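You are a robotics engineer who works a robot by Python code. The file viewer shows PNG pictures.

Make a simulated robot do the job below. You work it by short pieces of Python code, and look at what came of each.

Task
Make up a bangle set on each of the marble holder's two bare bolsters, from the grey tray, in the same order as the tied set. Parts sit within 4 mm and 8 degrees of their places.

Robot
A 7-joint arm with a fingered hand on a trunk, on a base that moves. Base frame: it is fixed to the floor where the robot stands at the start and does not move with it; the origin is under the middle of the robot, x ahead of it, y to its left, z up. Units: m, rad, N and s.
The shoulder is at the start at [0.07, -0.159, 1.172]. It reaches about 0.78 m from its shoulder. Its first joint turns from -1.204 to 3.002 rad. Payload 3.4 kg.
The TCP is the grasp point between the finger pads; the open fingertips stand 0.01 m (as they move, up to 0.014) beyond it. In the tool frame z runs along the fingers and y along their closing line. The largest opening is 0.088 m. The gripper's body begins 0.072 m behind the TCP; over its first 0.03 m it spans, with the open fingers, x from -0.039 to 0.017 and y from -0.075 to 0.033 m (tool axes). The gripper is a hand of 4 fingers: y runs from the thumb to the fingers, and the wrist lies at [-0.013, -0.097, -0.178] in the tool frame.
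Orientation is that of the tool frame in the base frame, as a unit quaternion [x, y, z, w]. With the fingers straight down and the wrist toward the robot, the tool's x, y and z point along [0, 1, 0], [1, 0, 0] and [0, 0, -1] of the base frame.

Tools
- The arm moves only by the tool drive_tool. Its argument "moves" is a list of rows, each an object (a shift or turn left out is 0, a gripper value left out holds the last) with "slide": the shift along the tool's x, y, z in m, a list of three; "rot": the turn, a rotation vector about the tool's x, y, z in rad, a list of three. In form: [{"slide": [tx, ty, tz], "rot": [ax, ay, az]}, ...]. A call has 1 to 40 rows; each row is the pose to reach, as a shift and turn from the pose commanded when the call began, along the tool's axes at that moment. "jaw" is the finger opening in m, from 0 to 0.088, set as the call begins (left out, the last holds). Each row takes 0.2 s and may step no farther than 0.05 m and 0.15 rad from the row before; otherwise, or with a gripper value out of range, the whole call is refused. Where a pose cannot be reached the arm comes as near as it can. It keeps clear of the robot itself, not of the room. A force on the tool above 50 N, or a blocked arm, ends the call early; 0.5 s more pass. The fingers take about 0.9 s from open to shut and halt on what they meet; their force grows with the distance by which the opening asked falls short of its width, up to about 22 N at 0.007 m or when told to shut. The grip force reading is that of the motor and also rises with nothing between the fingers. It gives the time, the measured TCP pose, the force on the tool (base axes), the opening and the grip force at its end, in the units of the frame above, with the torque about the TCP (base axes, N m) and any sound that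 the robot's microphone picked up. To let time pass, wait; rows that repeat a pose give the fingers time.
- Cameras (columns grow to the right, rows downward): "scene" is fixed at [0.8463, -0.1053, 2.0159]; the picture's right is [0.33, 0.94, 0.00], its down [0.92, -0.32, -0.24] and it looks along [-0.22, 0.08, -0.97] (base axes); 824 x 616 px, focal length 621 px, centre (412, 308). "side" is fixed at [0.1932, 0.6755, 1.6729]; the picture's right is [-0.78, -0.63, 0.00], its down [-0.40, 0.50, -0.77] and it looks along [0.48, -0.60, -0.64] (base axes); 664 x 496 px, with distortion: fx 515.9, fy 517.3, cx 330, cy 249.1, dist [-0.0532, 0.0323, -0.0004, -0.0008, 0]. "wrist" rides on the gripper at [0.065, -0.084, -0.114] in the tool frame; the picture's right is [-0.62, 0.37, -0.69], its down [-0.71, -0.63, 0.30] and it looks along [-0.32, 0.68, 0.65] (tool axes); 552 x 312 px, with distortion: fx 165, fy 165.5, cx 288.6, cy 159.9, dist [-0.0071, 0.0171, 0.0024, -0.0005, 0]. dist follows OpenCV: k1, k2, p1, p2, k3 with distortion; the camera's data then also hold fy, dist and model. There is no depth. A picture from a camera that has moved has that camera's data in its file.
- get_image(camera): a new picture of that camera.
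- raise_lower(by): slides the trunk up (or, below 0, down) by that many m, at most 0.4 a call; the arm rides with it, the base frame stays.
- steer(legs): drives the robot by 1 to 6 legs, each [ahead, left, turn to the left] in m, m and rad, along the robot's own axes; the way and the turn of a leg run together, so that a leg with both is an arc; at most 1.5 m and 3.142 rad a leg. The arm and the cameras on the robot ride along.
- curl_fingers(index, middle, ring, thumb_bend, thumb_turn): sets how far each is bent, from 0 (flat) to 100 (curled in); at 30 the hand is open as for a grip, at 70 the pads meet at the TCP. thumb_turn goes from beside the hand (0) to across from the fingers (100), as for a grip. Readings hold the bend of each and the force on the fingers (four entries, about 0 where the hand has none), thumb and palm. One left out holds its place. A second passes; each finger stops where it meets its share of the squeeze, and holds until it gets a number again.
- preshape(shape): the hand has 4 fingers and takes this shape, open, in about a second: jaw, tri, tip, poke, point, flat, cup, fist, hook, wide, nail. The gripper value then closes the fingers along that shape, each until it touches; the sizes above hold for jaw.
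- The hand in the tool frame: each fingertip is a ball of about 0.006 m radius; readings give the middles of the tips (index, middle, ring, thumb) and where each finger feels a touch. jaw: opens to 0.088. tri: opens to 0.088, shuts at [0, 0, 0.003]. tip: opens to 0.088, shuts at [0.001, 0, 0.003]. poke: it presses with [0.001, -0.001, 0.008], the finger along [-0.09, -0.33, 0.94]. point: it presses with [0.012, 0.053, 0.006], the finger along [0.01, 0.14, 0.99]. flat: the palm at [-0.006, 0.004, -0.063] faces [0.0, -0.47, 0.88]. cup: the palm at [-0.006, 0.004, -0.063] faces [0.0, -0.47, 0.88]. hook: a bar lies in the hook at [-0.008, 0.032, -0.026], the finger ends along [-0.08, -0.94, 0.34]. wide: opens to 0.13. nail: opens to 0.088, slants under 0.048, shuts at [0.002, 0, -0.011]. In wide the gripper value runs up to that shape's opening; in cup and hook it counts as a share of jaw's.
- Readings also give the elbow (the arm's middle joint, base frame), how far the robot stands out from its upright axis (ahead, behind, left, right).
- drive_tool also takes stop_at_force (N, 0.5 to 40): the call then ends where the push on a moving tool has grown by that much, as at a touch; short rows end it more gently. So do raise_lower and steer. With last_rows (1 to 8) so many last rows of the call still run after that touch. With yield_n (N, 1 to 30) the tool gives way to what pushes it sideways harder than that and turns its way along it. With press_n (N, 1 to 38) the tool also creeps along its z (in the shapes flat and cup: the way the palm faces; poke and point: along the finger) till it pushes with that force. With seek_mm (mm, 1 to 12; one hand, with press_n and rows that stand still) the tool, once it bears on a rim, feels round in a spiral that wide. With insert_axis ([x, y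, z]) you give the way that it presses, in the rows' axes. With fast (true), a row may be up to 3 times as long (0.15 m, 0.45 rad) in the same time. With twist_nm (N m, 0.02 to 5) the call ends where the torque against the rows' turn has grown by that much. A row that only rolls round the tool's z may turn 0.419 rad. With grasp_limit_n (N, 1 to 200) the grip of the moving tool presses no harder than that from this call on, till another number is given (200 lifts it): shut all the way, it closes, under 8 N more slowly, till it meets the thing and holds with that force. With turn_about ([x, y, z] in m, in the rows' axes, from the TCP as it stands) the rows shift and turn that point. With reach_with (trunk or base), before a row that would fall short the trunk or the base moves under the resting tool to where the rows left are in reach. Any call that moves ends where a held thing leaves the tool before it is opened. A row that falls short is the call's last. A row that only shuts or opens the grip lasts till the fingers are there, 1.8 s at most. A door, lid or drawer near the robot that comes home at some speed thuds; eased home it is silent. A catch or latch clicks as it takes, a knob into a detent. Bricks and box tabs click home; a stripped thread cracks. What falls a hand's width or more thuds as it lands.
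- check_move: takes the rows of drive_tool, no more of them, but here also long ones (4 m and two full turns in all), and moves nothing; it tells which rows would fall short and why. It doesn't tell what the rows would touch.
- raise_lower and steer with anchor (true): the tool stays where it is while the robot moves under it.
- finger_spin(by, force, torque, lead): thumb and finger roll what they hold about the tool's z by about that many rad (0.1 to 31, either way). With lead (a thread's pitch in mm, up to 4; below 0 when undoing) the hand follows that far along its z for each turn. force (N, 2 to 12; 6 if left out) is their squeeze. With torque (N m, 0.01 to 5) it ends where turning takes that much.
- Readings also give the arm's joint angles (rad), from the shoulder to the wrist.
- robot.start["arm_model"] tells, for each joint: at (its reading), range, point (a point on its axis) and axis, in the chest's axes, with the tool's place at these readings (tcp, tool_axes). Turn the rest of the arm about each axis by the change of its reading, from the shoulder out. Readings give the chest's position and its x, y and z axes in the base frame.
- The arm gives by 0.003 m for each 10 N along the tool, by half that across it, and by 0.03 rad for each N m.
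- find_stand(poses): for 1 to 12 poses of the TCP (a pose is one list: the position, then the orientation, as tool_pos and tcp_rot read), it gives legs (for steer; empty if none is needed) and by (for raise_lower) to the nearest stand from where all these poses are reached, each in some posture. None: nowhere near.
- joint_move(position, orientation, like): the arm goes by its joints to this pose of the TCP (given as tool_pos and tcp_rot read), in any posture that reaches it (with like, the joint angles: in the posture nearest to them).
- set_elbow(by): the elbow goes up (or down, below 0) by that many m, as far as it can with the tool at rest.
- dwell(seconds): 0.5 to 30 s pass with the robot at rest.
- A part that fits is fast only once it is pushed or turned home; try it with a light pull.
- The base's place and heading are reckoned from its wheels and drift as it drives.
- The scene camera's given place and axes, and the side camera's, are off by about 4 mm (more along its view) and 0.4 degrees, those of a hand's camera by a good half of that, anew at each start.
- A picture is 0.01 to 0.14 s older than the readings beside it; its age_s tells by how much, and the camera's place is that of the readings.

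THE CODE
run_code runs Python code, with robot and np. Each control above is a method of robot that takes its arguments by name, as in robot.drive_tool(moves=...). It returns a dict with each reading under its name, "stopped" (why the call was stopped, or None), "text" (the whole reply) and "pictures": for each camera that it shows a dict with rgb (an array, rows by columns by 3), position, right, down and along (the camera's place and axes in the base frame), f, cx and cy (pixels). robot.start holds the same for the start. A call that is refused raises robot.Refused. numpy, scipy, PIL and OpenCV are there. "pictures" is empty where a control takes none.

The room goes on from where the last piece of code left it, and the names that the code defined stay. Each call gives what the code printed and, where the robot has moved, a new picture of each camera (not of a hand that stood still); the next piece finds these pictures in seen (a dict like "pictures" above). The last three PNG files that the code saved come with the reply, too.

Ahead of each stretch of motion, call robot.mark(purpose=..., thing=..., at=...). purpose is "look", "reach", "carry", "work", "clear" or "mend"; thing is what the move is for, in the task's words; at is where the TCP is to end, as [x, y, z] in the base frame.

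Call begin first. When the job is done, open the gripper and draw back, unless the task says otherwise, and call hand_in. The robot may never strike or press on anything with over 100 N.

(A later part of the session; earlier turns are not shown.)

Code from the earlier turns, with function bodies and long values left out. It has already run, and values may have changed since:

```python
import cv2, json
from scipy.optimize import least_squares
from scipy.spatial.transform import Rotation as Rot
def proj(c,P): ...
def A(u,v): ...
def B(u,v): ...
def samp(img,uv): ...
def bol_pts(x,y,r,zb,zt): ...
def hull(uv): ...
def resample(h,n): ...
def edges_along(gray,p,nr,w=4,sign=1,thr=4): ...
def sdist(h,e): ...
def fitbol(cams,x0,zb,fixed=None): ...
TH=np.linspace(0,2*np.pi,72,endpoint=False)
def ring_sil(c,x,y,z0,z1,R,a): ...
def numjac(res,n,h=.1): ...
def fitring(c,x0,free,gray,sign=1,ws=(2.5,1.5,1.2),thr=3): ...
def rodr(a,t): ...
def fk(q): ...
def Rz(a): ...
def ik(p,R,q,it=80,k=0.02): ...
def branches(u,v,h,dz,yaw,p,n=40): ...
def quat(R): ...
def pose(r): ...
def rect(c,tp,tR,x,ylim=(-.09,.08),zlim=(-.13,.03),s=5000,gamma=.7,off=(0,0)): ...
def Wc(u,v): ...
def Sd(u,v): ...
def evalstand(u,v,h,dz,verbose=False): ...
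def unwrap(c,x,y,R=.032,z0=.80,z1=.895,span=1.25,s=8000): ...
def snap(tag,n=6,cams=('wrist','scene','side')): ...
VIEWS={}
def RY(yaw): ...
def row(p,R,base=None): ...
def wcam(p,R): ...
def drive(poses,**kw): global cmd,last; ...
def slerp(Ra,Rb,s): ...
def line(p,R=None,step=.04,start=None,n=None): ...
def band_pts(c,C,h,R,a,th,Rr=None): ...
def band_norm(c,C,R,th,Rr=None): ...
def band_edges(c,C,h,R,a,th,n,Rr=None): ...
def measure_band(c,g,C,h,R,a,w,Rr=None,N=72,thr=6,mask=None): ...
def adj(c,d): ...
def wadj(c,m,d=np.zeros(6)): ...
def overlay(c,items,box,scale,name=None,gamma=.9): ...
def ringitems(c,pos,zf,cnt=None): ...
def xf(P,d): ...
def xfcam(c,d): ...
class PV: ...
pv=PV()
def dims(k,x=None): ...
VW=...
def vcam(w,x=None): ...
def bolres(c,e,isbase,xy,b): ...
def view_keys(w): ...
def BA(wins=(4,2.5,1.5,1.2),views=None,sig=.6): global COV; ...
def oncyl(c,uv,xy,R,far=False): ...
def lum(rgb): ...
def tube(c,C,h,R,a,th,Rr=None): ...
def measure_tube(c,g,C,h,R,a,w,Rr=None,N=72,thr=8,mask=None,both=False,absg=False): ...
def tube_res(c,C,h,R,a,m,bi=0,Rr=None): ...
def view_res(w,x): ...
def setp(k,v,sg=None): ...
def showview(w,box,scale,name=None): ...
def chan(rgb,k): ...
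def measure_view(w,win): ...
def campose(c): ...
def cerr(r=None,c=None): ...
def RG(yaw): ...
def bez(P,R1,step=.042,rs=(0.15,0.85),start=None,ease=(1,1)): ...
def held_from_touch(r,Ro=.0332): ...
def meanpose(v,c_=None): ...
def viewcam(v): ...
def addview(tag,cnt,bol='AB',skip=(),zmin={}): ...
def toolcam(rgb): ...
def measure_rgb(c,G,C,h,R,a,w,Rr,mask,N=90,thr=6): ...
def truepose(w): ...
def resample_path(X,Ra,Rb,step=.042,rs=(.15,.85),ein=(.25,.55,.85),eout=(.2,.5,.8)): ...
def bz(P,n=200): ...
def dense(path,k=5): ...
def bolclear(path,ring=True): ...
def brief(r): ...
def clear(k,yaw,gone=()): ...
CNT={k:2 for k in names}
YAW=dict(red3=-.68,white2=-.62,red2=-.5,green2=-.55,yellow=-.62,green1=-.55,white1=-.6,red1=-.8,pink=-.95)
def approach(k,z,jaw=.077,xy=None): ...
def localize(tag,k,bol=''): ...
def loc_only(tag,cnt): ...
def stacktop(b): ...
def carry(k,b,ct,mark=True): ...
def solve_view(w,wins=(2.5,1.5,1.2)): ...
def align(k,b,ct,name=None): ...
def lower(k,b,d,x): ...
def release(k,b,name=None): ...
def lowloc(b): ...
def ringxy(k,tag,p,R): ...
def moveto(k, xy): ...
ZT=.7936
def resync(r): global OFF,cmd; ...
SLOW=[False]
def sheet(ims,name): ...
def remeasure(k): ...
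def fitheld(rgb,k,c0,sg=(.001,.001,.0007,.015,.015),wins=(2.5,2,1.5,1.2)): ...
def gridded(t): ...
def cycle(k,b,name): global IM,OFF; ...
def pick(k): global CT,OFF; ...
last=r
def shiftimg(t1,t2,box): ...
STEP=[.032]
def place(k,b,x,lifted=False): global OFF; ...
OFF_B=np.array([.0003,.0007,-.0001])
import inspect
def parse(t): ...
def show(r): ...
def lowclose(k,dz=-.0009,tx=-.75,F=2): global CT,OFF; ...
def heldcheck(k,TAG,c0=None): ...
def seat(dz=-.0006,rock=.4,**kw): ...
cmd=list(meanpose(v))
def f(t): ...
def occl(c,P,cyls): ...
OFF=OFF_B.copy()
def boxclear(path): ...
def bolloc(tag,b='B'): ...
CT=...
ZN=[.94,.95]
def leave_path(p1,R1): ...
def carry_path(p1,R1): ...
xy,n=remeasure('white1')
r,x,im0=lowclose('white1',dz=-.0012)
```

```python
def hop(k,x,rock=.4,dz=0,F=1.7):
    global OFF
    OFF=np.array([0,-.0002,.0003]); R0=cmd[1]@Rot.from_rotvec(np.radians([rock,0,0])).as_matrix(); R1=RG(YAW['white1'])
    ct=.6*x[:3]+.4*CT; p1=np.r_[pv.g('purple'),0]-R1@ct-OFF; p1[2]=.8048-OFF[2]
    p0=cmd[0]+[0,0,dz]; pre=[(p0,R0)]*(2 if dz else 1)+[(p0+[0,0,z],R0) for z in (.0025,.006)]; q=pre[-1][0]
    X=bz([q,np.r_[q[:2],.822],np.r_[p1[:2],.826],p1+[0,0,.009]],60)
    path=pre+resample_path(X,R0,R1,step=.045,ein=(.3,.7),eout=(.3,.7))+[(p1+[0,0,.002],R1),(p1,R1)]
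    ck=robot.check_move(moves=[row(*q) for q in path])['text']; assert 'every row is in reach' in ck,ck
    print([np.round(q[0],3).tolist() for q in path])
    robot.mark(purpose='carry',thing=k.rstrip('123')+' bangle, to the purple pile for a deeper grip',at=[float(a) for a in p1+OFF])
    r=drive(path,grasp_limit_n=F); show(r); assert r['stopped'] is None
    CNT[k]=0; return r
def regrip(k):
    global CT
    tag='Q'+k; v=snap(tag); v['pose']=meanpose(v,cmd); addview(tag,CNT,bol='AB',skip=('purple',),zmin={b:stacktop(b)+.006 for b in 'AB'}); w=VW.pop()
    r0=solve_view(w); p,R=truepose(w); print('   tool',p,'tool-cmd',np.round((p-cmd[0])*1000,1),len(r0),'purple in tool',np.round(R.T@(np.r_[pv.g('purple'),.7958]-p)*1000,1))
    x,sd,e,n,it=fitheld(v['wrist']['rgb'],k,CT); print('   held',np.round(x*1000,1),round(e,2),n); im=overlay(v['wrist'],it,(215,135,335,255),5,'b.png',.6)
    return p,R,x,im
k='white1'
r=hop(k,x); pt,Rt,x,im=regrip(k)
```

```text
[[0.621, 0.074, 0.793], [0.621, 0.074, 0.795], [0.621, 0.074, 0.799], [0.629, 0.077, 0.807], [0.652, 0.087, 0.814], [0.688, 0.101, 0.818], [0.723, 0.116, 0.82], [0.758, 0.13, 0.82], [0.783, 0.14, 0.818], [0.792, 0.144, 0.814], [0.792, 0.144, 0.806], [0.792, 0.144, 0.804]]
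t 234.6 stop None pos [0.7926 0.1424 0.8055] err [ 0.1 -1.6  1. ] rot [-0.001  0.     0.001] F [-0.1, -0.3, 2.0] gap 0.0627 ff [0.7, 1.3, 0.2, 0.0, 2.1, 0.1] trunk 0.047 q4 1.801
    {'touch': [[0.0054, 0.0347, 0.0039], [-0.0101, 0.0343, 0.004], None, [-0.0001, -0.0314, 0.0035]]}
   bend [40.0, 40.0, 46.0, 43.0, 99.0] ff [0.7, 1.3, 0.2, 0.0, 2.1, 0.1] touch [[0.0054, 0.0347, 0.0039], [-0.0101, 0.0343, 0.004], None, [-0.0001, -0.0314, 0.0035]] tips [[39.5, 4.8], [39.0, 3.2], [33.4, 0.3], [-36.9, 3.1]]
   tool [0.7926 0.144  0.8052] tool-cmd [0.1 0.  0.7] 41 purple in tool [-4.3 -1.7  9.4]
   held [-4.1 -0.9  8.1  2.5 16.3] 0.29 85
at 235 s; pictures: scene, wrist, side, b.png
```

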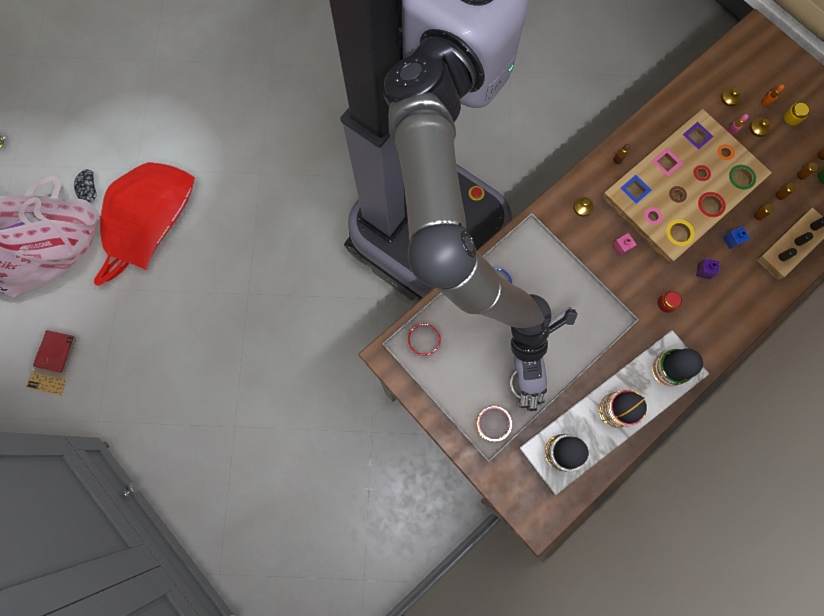

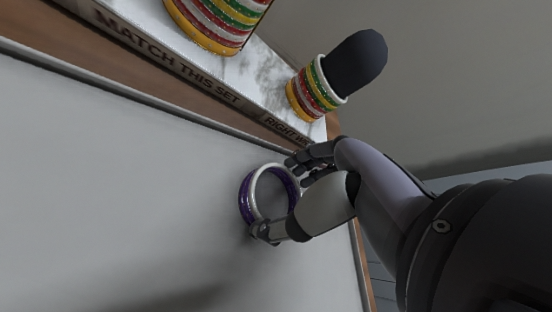

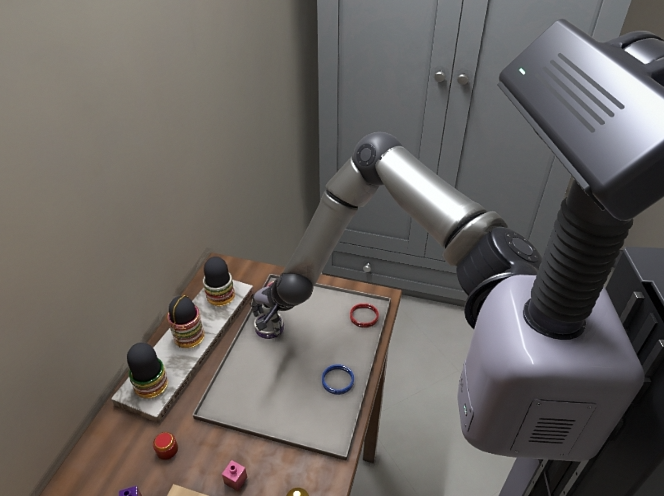

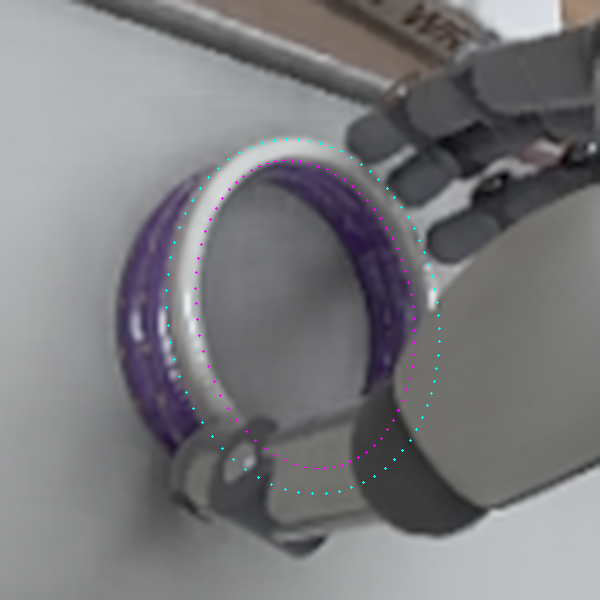

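```python
def deeper(k,pt):
    global CT
    robot.mark(purpose='reach',thing=k.rstrip('123')+' bangle, deeper grip',at=[float(pt[0]),float(pt[1]),.8032])
    dz=.8032-pt[2]
    r=drive([(cmd[0]+[0,0,dz*.4],cmd[1]),(cmd[0]+[0,0,dz],cmd[1])],jaw=.071,grasp_limit_n=3); show(r)
    r=drive([tuple(cmd)],jaw=.058,grasp_limit_n=3); show(r)
    CT=np.array([-.004,-.0013,.0072]); r,x,im0=heldcheck(k,'D'+k); return r,x,im0
def place2(k,b,x):
    global OFF
    OFF=OFF_B; SLOW[0]=False; STEP[0]=.043; ct=.6*x[:3]+.4*CT
    r=carry(k,b,ct); assert r['stopped'] is None
    d,x,im1=align(k,b,ct); assert np.abs(d).max()<.0045 and r['finger forces'][4]>.5 and np.abs(x[3:]).max()<.1
    r=lower(k,b,d*.7,x); assert r['stopped'] is None
    return im1,release(k,b)
r,x,im0=deeper(k,pt)
ff=r['finger forces']; t=r['touch']; assert ff[4]>2 and ff[0]>.3 and ff[1]>.3 and np.mean([t[0][2],t[1][2],t[3][2]])<.0037
ZN[1]=.95; OFF_B=np.array([-.0005,.0005,-.0005])
im1,im2=place2(k,'B',x)
sheet([cv2.resize(i,None,fx=.6,fy=.6,interpolation=cv2.INTER_AREA) for i in (im0,im1,im2)],'a.png')
print(remeasure('purple'))
```

```text
t 236.0 stop None pos [0.7924 0.1429 0.8024] err [-0.1 -1.1 -0.1] rot [-0.001  0.     0.001] F [-0.6, -0.3, 0.6] gap 0.07 ff [0.0, 0.0, 0.1, 0.1, 0.0, 0.0] trunk 0.047 q4 1.796
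   bend [38.0, 38.0, 38.0, 39.0, 99.0] ff [0.0, 0.0, 0.1, 0.1, 0.0, 0.0] touch None tips [[40.2, 3.7], [42.0, 2.3], [41.8, 0.0], [-43.4, 1.3]]
t 237.0 stop None pos [0.7924 0.1429 0.8024] err [-0.1 -1.1 -0.1] rot [-0.001  0.     0.001] F [0.14, 0.11, 0.26] gap 0.0612 ff [1.7, 1.2, 0.5, 0.0, 3.3, 0.1] trunk 0.047 q4 1.796
    {'touch': [[0.0051, 0.0338, 0.0031], [-0.0102, 0.0334, 0.0023], [-0.0216, 0.0292, -0.0004], [-0.0004, -0.033, 0.0019]]}
   bend [41.0, 41.0, 46.0, 43.0, 99.0] ff [1.7, 1.2, 0.5, 0.0, 3.3, 0.1] touch [[0.0051, 0.0338, 0.0031], [-0.0102, 0.0334, 0.0023], [-0.0216, 0.0292, -0.0004], [-0.0004, -0.033, 0.0019]] tips [[37.8, 3.1], [37.5, 2.6], [32.5, -0.8], [-36.9, 1.7]]
   held [-4.4 -0.4  6.3 -7.  17.8] 0.36 90
t 240.3 stop None pos [0.8623 0.414  0.9319] err [-0.5  0.2 -0.8] rot [ 0.002 -0.001  0.002] F [-0.3, 0.6, -0.8] gap 0.0612 ff [1.6, 1.1, 0.3, 0.0, 3.0, 0.1] trunk 0.047 q4 0.941
    {'touch': [[0.0048, 0.0332, 0.0028], [-0.01, 0.0331, 0.003], [-0.0212, 0.0284, -0.0002], [0.0001, -0.0329, 0.0022]]}
align B bolster pts 21 0.28 held [-4.6 -0.2  6.1 -9.4 13.9] 0.39 87 tool-cmd [-0.9  0.7 -1.3] need [-0.   0.2]
t 243.0 stop None pos [0.8624 0.414  0.8625] err [-0.4  0.  -0.7] rot [ 0.002 -0.001  0.002] F [0.8, 0.0, 0.4] gap 0.0622 ff [1.5, 1.2, 0.3, 0.0, 2.9, 0.1] trunk 0.047 q4 0.817
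    {'touch': [[0.0045, 0.0331, 0.0035], [-0.0097, 0.0329, 0.0031], None, [-0.0008, -0.033, 0.0036]]}
t 244.3 stop None pos [0.8622 0.4141 0.8624] err [-0.6  0.1 -0.8] rot [ 0.002 -0.001  0.002] F [0.03, -0.01, 0.1] gap 0.077 ff [0.1, 0.0, 0.1, 0.1, 0.1, 0.1] trunk 0.047 q4 0.817
   remeasure scene purple shift [-0.3 -0. ] 150 0.26
(array([0.7899, 0.1401]), 150)
at 244 s; pictures: scene, wrist, side, a.png
```

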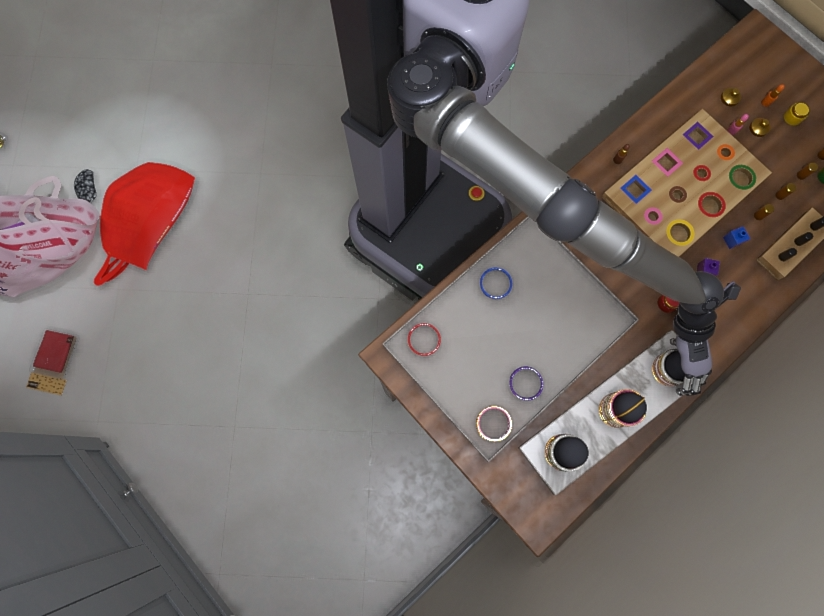

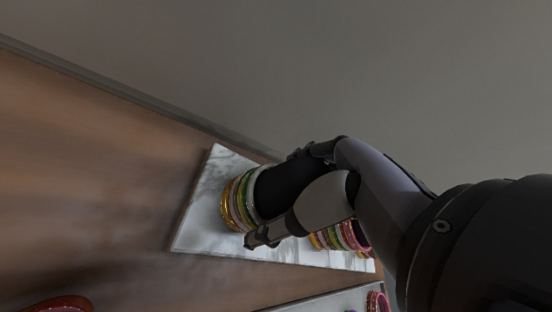

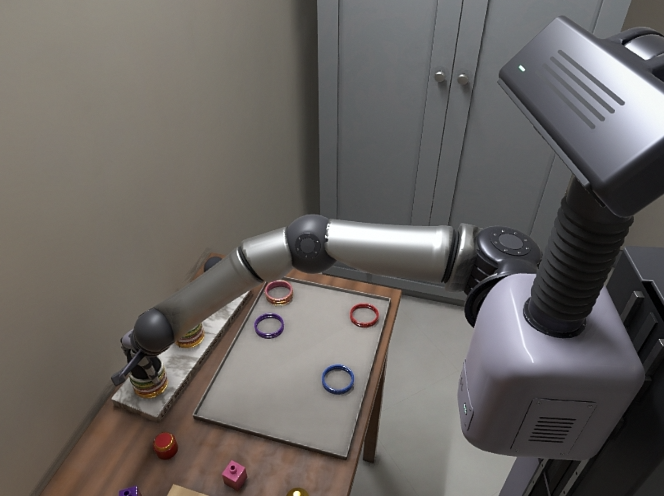

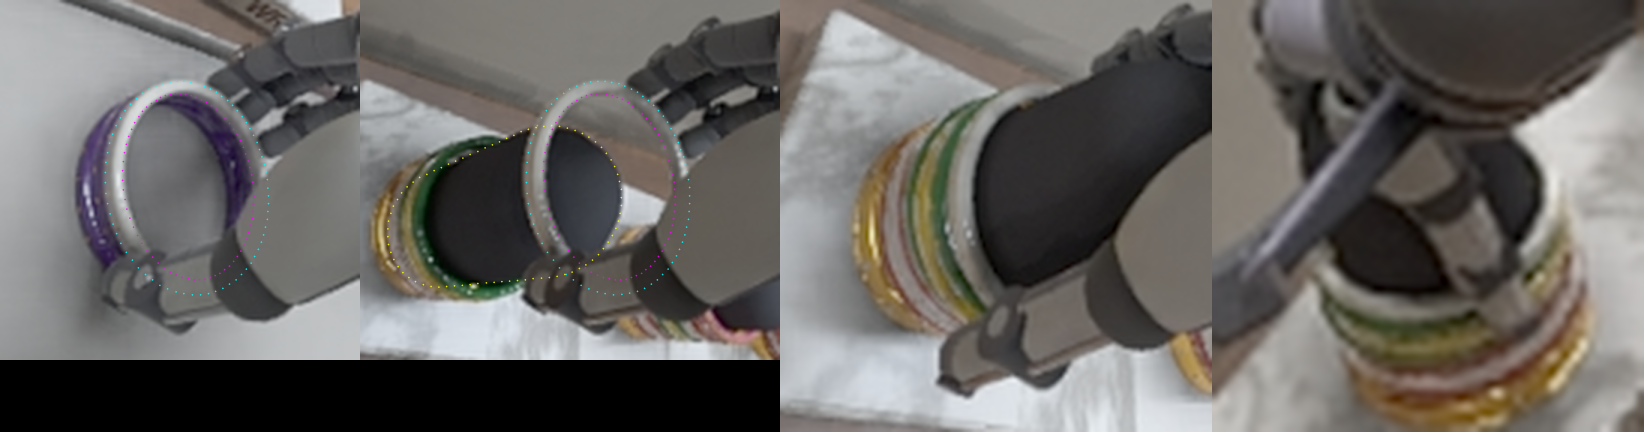

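```python
ZN[:]=[.87,.88]; OFF_P=np.array([-.0002,-.0002,-.0005]); OFF_B=np.array([-.0006,.0008,-.0003])
cycle('red1','A','a.png')
```

```text
== red1 2 -> A
t 249.1 stop None pos [ 0.6418 -0.0162  0.7977] err [-1.   0.9 -0.4] rot [-0.    -0.007  0.002] F [0.1, 0.3, -0.5] gap 0.0758 ff [0.1, 0.1, 0.0, 0.1, 0.1, 0.1] trunk 0.047 q4 2.292
loc Pred12_103 n 33 res 0.08 tool [ 0.6425 -0.0173  0.7979] tool-cmd [-0.4 -0.2 -0.2] ring in tool [-2.9 -1.2  8.1] sd [0.3 0.3 0.5]
ring red1 [ 0.6403 -0.0195] shift [-0.1  0. ] 38 0.08
   correction [ 0.1  0.1 -0.3] tilt [ 3.1 -0.7  0. ]
t 250.3 stop None pos [ 0.6417 -0.0162  0.7977] err [-1.1  0.9 -0.4] rot [-0.    -0.007  0.002] F [-0.01, -0.21, 0.07] gap 0.0608 ff [2.1, 0.6, 0.1, 0.0, 2.8, 0.0] trunk 0.047 q4 2.293
    {'touch': [[0.0024, 0.0332, 0.0035], [-0.0084, 0.0319, 0.0032], None, [0.0, -0.0344, 0.0028]]}
   held [-3.1 -1.3  7.6  8.  -1. ] 0.4 95 tips [[0.005, 0.0371, 0.0034], [-0.0087, 0.0376, 0.0033], [-0.0234, 0.0315, 0.0001], [0.0002, -0.0382, 0.0026]] 2.6
t 254.0 stop None pos [0.9387 0.1534 0.9334] err [-0.4 -0.4 -0.1] rot [-0.002 -0.005 -0.004] F [0.8, 0.7, -0.6] gap 0.0602 ff [1.8, 0.5, 0.2, 0.1, 2.5, 0.1] trunk 0.047 q4 1.227
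    {'touch': [[0.0028, 0.0325, 0.0029], [-0.0087, 0.0319, 0.0035], None, [-0.0005, -0.0324, 0.0025]]}
align A bolster pts 24 0.21 held [-3.9 -1.5  7.6 -4.  32.5] 0.31 94 tool-cmd [ 0.   0.7 -0.4] need [-0.3  0.9]
t 256.1 stop None pos [0.9382 0.1553 0.8673] err [-0.6  0.8  0.1] rot [-0.004 -0.004 -0.004] F [0.2, -0.2, -0.6] gap 0.0625 ff [2.4, 0.7, 0.2, 0.0, 3.1, 0.0] trunk 0.047 q4 1.143
    {'touch': [[0.0027, 0.0318, 0.0028], [-0.0078, 0.0323, 0.0029], None, [-0.0004, -0.0332, 0.0036]]}
t 257.2 stop None pos [0.9381 0.1555 0.8674] err [-0.7  1.   0.2] rot [-0.004 -0.004 -0.004] F [0.03, 0.06, 0.08] gap 0.0763 ff [0.0, 0.0, 0.0, 0.0, 0.0, 0.0] trunk 0.047 q4 1.145
   remeasure scene red1 shift [0.1 0.3] 141 0.19
at 257 s; pictures: scene, wrist, side, a.png
```

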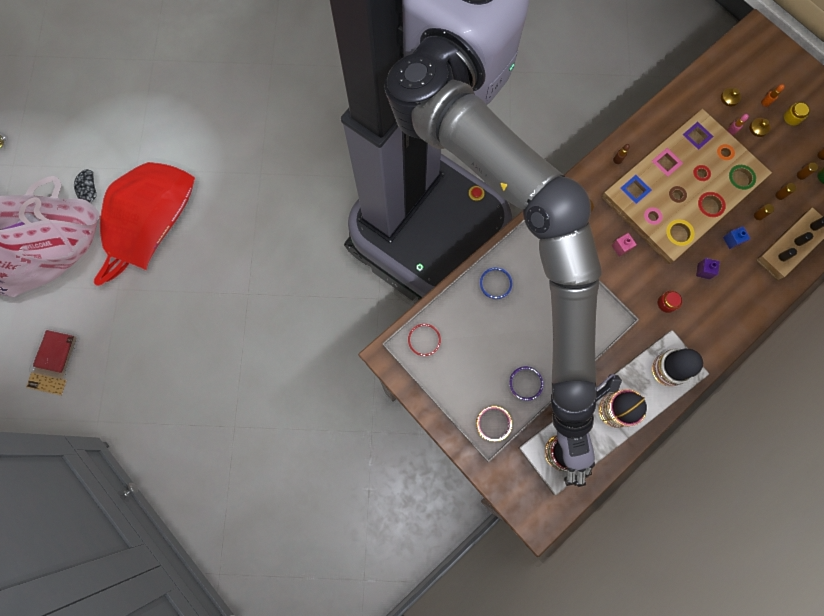

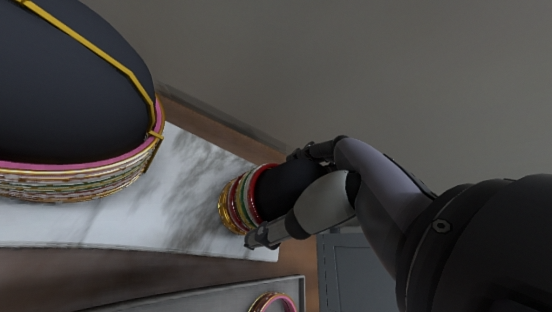

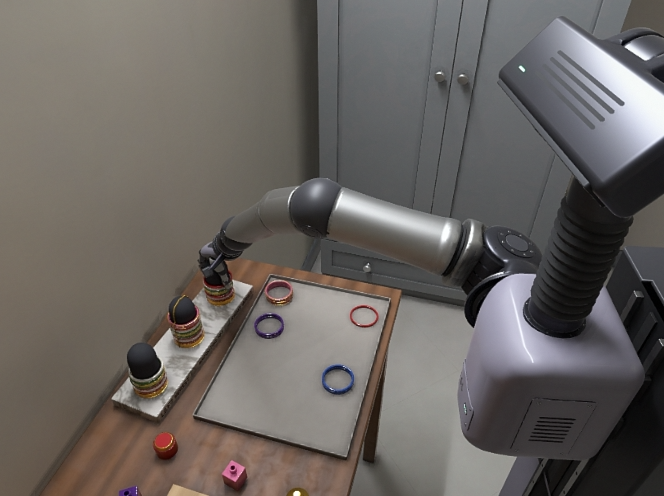

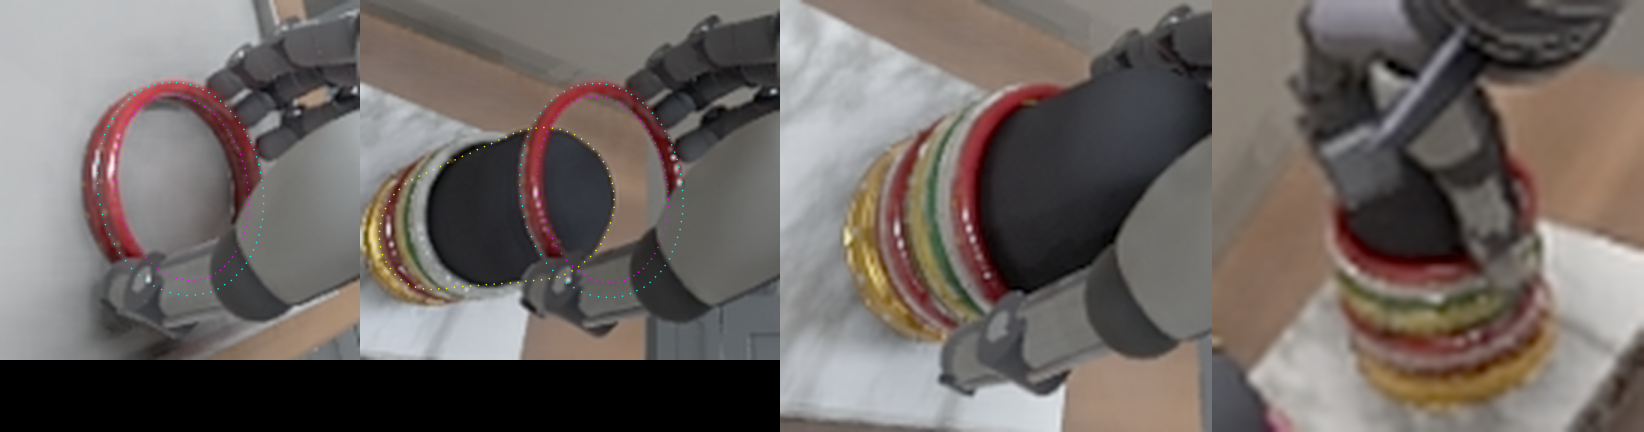

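```python
print(last['joint angles'],last['elbow'])
k='red1'; OFF_P=np.array([-.0002,-.0003,-.0001])
r,x,im0=lowclose(k,dz=-.0012)
print(last['joint angles'],last['elbow'])
```

```text
[1.847, 0.159, -0.534, 1.145, 0.894, -0.188, -0.305] [0.6003, 0.1786, 1.2227]
t 261.6 stop None pos [ 0.643  -0.0176  0.7927] err [-1.3 -1.1 -2.2] rot [ 0.    -0.004 -0.   ] F [-0.2, 0.3, 0.7] gap 0.0756 ff [0.0, 0.0, 0.0, 0.0, 0.3, 0.0] trunk 0.047 q4 2.281
loc Pred11_107 n 37 res 0.13 tool [ 0.644  -0.0178  0.7943] tool-cmd [-0.3 -1.3 -0.6] ring in tool [-3.  -2.8 10.5] sd [0.3 0.3 0.5]
ring red1 [ 0.6402 -0.0195] shift [-0.1  0.1] 44 0.15
   correction [-0.   1.1 -1.9] tilt [-0.04  0.    0.  ]
t 262.8 stop None pos [ 0.6443 -0.0146  0.7939] err [-0.   1.   0.9] rot [-0.001 -0.005 -0.   ] F [0.11, -0.11, 3.49] gap 0.0619 ff [0.9, 1.1, 0.0, 0.1, 4.3, 0.0] trunk 0.047 q4 2.278
    {'touch': [[0.0034, 0.0309, 0.0039], [-0.0081, 0.0368, 0.0089], None, [0.0021, -0.0424, 0.0062]]}
   bend [43.0, 42.0, 48.0, 41.0, 99.0] ff [0.9, 1.1, 0.0, 0.1, 4.3, 0.0] touch [[0.0034, 0.0309, 0.0039], [-0.0081, 0.0368, 0.0089], None, [0.0021, -0.0424, 0.0062]] tips [[34.6, 3.6], [37.1, 3.0], [31.0, 0.4], [-40.4, 1.3]]
   held [-4.3 -3.   8.9 12.4  5.1] 0.18 95
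[2.494, 1.091, -0.581, 2.278, 0.129, 0.976, -0.365] [0.559, -0.0822, 1.2467]
at 263 s; pictures: scene, wrist, side, a.png
```

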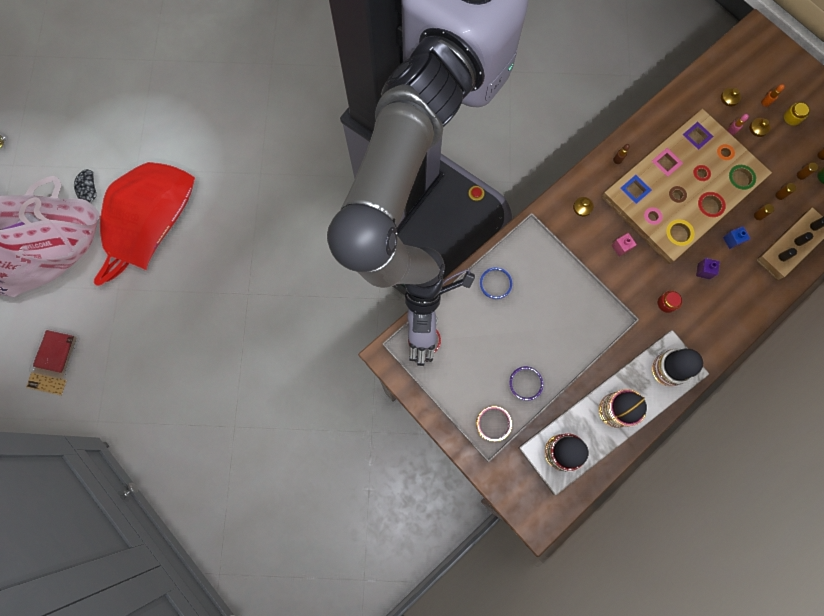

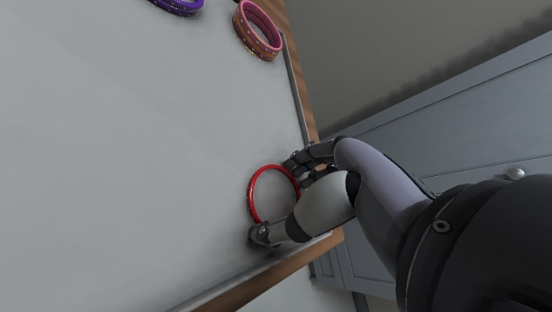

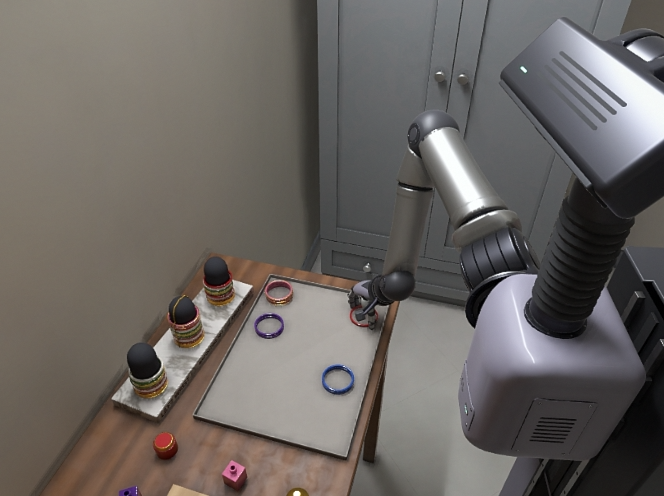

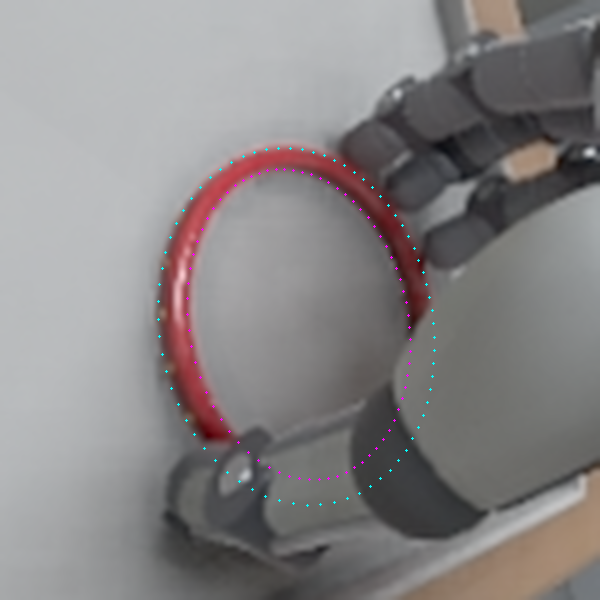

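```python
r=hop(k,x,rock=0,F=1.8); pt,Rt,x,im=regrip(k)
assert np.abs((Rt.T@(np.r_[pv.g('purple'),.7958]-pt)-x[:3])[:2]).max()<.0025 and pt[2]<.8066
r,x,im0=deeper(k,pt)
ff=r['finger forces']; t=r['touch']; assert ff[4]>2 and ff[0]>.3 and ff[1]>.3 and np.mean([t[0][2],t[1][2],t[3][2]])<.0037
ZN[1]=.95; OFF_B=np.array([-.0007,.0006,-.0008])
im1,im2=place2(k,'B',x)
sheet([cv2.resize(i,None,fx=.6,fy=.6,interpolation=cv2.INTER_AREA) for i in (im0,im1,im2)],'a.png')
print(remeasure('purple'))
```

```text
[[0.644, -0.016, 0.793], [0.644, -0.016, 0.796], [0.644, -0.016, 0.799], [0.651, -0.008, 0.807], [0.672, 0.014, 0.814], [0.703, 0.047, 0.818], [0.733, 0.079, 0.82], [0.764, 0.112, 0.82], [0.785, 0.135, 0.818], [0.794, 0.144, 0.814], [0.794, 0.144, 0.806], [0.794, 0.144, 0.804]]
t 264.9 stop stopped in row 9: the held thing left the tool; the commanded pose is now the measured one pos [0.7227 0.0632 0.8183] err [-70.9 -80.6  13.8] rot [-0.004 -0.002 -0.092] F [-0.3, -0.9, 0.7] gap 0.062 ff [0.1, 0.1, 0.1, 0.0, 0.0, 0.0] trunk 0.047 q4 2.126
    {'stopped in row 9': 'the held thing left the tool; the commanded pose is now the measured one'}
   bend [45.0, 44.0, 43.0, 40.0, 99.0] ff [0.1, 0.1, 0.1, 0.0, 0.0, 0.0] touch None tips [[33.6, 2.8], [35.0, 3.2], [34.5, 0.0], [-38.0, 2.9]]
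Traceback (most recent call last):
  File "code104", line 1, in <module>
    r=hop(k,x,rock=0,F=1.8); pt,Rt,x,im=regrip(k)
  File "code100", line 11, in hop
    r=drive(path,grasp_limit_n=F); show(r); assert r['stopped'] is None
                                                   ^^^^^^^^^^^^^^^^^^^^
AssertionError
at 265 s; pictures: scene, wrist, side
```

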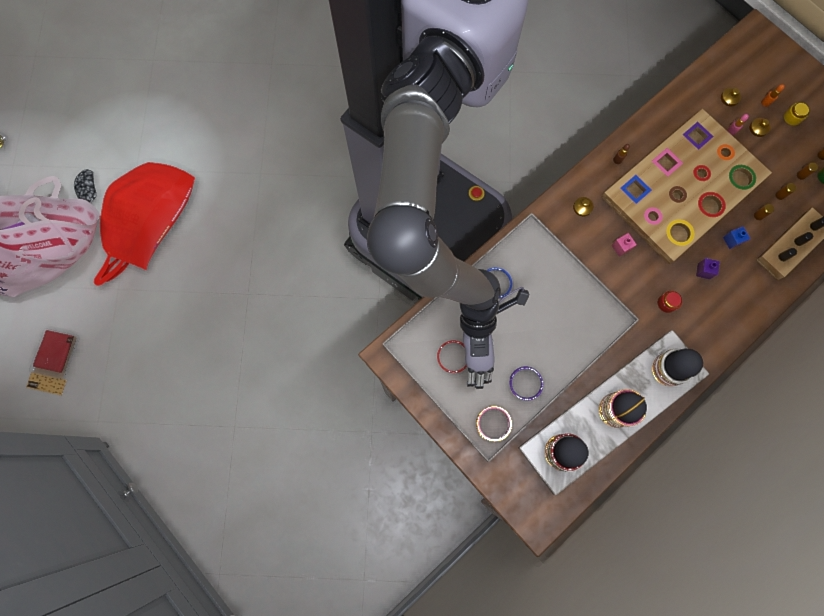

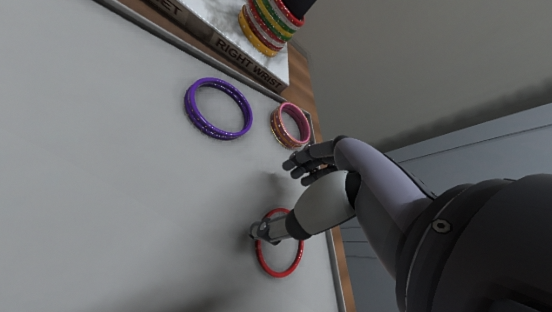

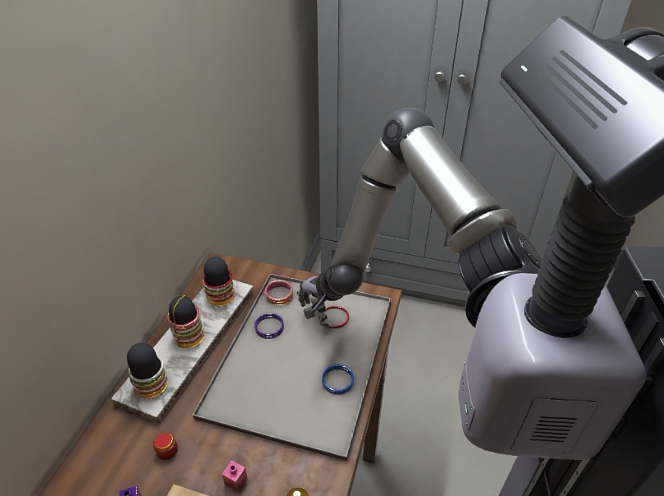

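```python
v=snap('drop2'); cmd=list(meanpose(v)); print(cmd[0])
c=dict(vcam(VW[0])); o=least_squares(lambda q:proj(c,np.r_[q,.7838])[0]-[454,356.5],[.69,.02]); moveto(k,o.x); print(o.x)
for _ in range(2):
    xy,n=remeasure(k); moveto(k,xy)
pt,Rt,C=localize('drop2b',k); VW.pop()
xy2=ringxy(k,'drop2b',pt,Rt); print(pv.g(k),xy2)
cw=wadj(wcam(pt,Rt),pv.g('mount')); cw['rgb']=VIEWS['drop2b']['wrist']['rgb']; h,Rr,a=dims(k)
uv,_=tube(cw,np.r_[xy2,.7838],h,Rr,a,TH,None); overlay(cw,[(uv[0],(0,255,255)),(uv[1],(255,0,255))],(220,180,340,300),6,'a.png',.7)
```

```text
[0.7221 0.0638 0.8184]
[0.6936 0.0257]
   remeasure scene red1 shift [-1.2 -1.7] 129 0.19
   remeasure scene red1 shift [-0.  0.] 129 0.2
loc drop2b n 95 res 0.15 tool [0.7224 0.0658 0.8186] tool-cmd [0.3 2.  0.1] ring in tool [-48.5 -17.2  34.8] sd [0.3 0.3 0.2]
ring red1 [0.6904 0.0252] shift [-1.9  1.1] 34 0.08
[0.6924 0.024 ] [0.6904 0.0252]
at 265 s; pictures: a.png
```

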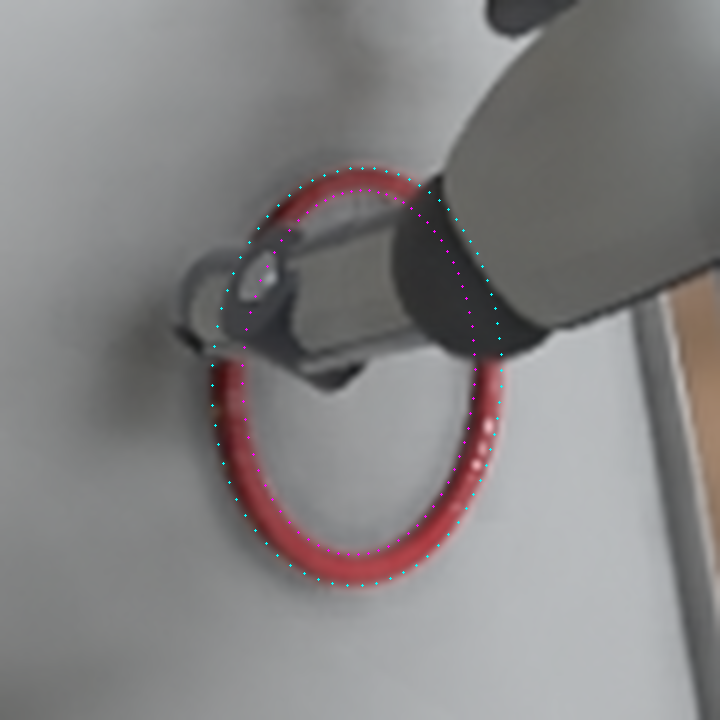

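```python
moveto(k,.6*xy2+.4*pv.g(k)); cmd=[pt.copy(),Rt.copy()]; OFF=np.zeros(3); YAW[k]=-.68
CT=np.array([-.0042,-.0025,.0088]); R=RY(YAW[k])@Rot.from_rotvec(np.radians([-1.1,-.1,0])).as_matrix()
p=np.r_[pv.g(k),0]-R@CT; p[2]=ZT+.0016
X=bz([cmd[0],np.r_[p[:2],.822],p+[0,0,.011]],40)
path=resample_path(X,cmd[1],R,step=.025,ein=(.4,.8),eout=(.4,.8))+[(p+[0,0,.004],R),(p+[0,0,.001],R),(p,R)]
robot.mark(purpose='mend',thing='red bangle that slipped back onto the tray',at=[float(a) for a in p])
r=drive(path,jaw=.074); assert r['stopped'] is None
TAG='Pred1again'; pt,Rt,C=localize(TAG,k); C[:2]=ringxy(k,TAG,pt,Rt)
want=C-Rt@CT; want[2]=ZT-.0005; d=want-pt; dr=Rot.from_matrix(Rt.T@R).as_rotvec(); dr[2]=0
print('   correction',np.round(d*1000,1),'tilt',np.round(np.degrees(dr),2)); assert np.abs(d).max()<.004
d[:2]*=.7; Rn=cmd[1]@Rot.from_rotvec(dr*.8).as_matrix()
r=drive([(cmd[0]+d,Rn)]*5,jaw=.058,grasp_limit_n=2); show(r)
r,x,im0=heldcheck(k,TAG)
```

```text
t 267.0 stop None pos [0.6923 0.0248 0.7971] err [-2.3 -3.3  1.9] rot [-0.002  0.001 -0.007] F [0.1, -0.2, 0.2] gap 0.0755 ff [0.0, 0.0, 0.1, 0.0, 0.0, 0.0] trunk 0.047 q4 2.168
loc Pred1again n 116 res 0.16 tool [0.6914 0.026  0.7947] tool-cmd [-3.2 -2.1 -0.5] ring in tool [-1.3  0.  10.9] sd [0.2 0.3 0.3]
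ring red1 [0.6912 0.0247] shift [-0.1  0. ] 43 0.11
   correction [ 3.2  2.1 -1.6] tilt [-0.08  0.18  0.  ]
t 268.3 stop None pos [0.6925 0.0265 0.7947] err [-4.4 -3.1  1.1] rot [-0.005  0.002 -0.007] F [-0.04, -0.29, 0.75] gap 0.0615 ff [0.9, 1.1, 0.1, 0.0, 2.8, 0.0] trunk 0.047 q4 2.159
    {'touch': [[0.0048, 0.0324, 0.0038], [-0.0076, 0.0313, 0.004], None, [-0.0004, -0.0374, 0.004]]}
   bend [43.0, 42.0, 48.0, 41.0, 99.0] ff [0.9, 1.1, 0.1, 0.0, 2.8, 0.0] touch [[0.0048, 0.0324, 0.0038], [-0.0076, 0.0313, 0.004], None, [-0.0004, -0.0374, 0.004]] tips [[36.0, 3.2], [36.3, 1.9], [29.6, 0.0], [-39.4, 2.3]]
   held [-2.  -2.1  9.1 18.6 10.2] 0.17 101
at 268 s; pictures: scene, wrist, side, a.png
```

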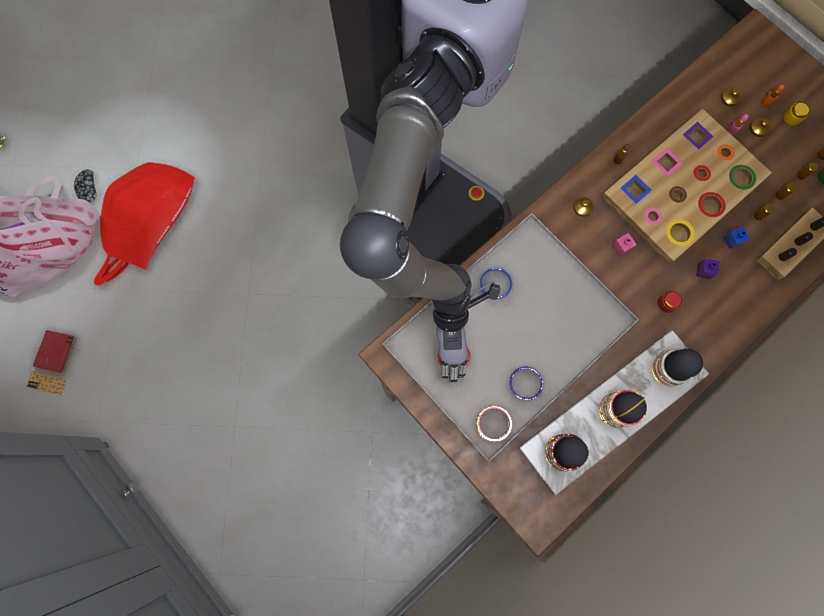

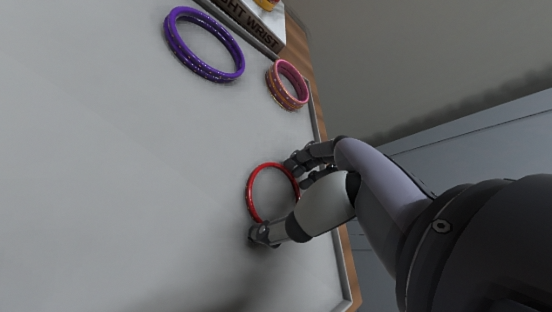

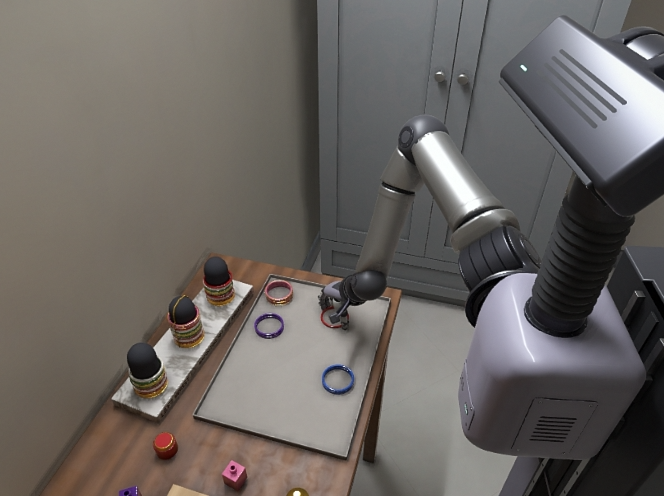

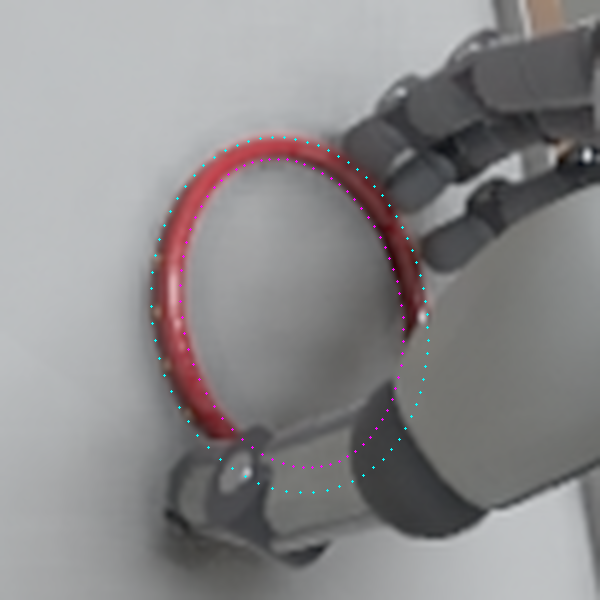

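```python
cmd=[cmd[0]+[-.0032,-.0023,-.0003],Rz(-.006)@cmd[1]]
r=seat(dz=-.0022,rock=.55)
r,x,im0=heldcheck(k,'red1s',c0=x[:3])
```

```text
t 268.9 stop None pos [0.6934 0.0278 0.7928] err [-0.3  0.5  1.7] rot [-0.007 -0.001 -0.001] F [0.0, 0.3, 3.6] gap 0.0618 ff [0.9, 2.9, 0.3, 0.0, 3.3, 0.0] trunk 0.047 q4 2.152
    {'touch': [[0.0037, 0.0313, 0.0043], [-0.0067, 0.0335, 0.007], [-0.0202, 0.027, 0.0043], [0.0002, -0.0379, 0.0045]]}
   bend [43.0, 43.0, 48.0, 41.0, 99.0] ff [0.9, 2.9, 0.3, 0.0, 3.3, 0.0] touch [[0.0037, 0.0313, 0.0043], [-0.0067, 0.0335, 0.007], [-0.0202, 0.027, 0.0043], [0.0002, -0.0379, 0.0045]] tips [[36.0, 3.2], [36.3, 1.9], [29.6, 0.0], [-40.3, 2.2]]
   held [-2.3 -2.3  9.  10.   5.9] 0.19 100
at 269 s; pictures: scene, wrist, side, a.png
```

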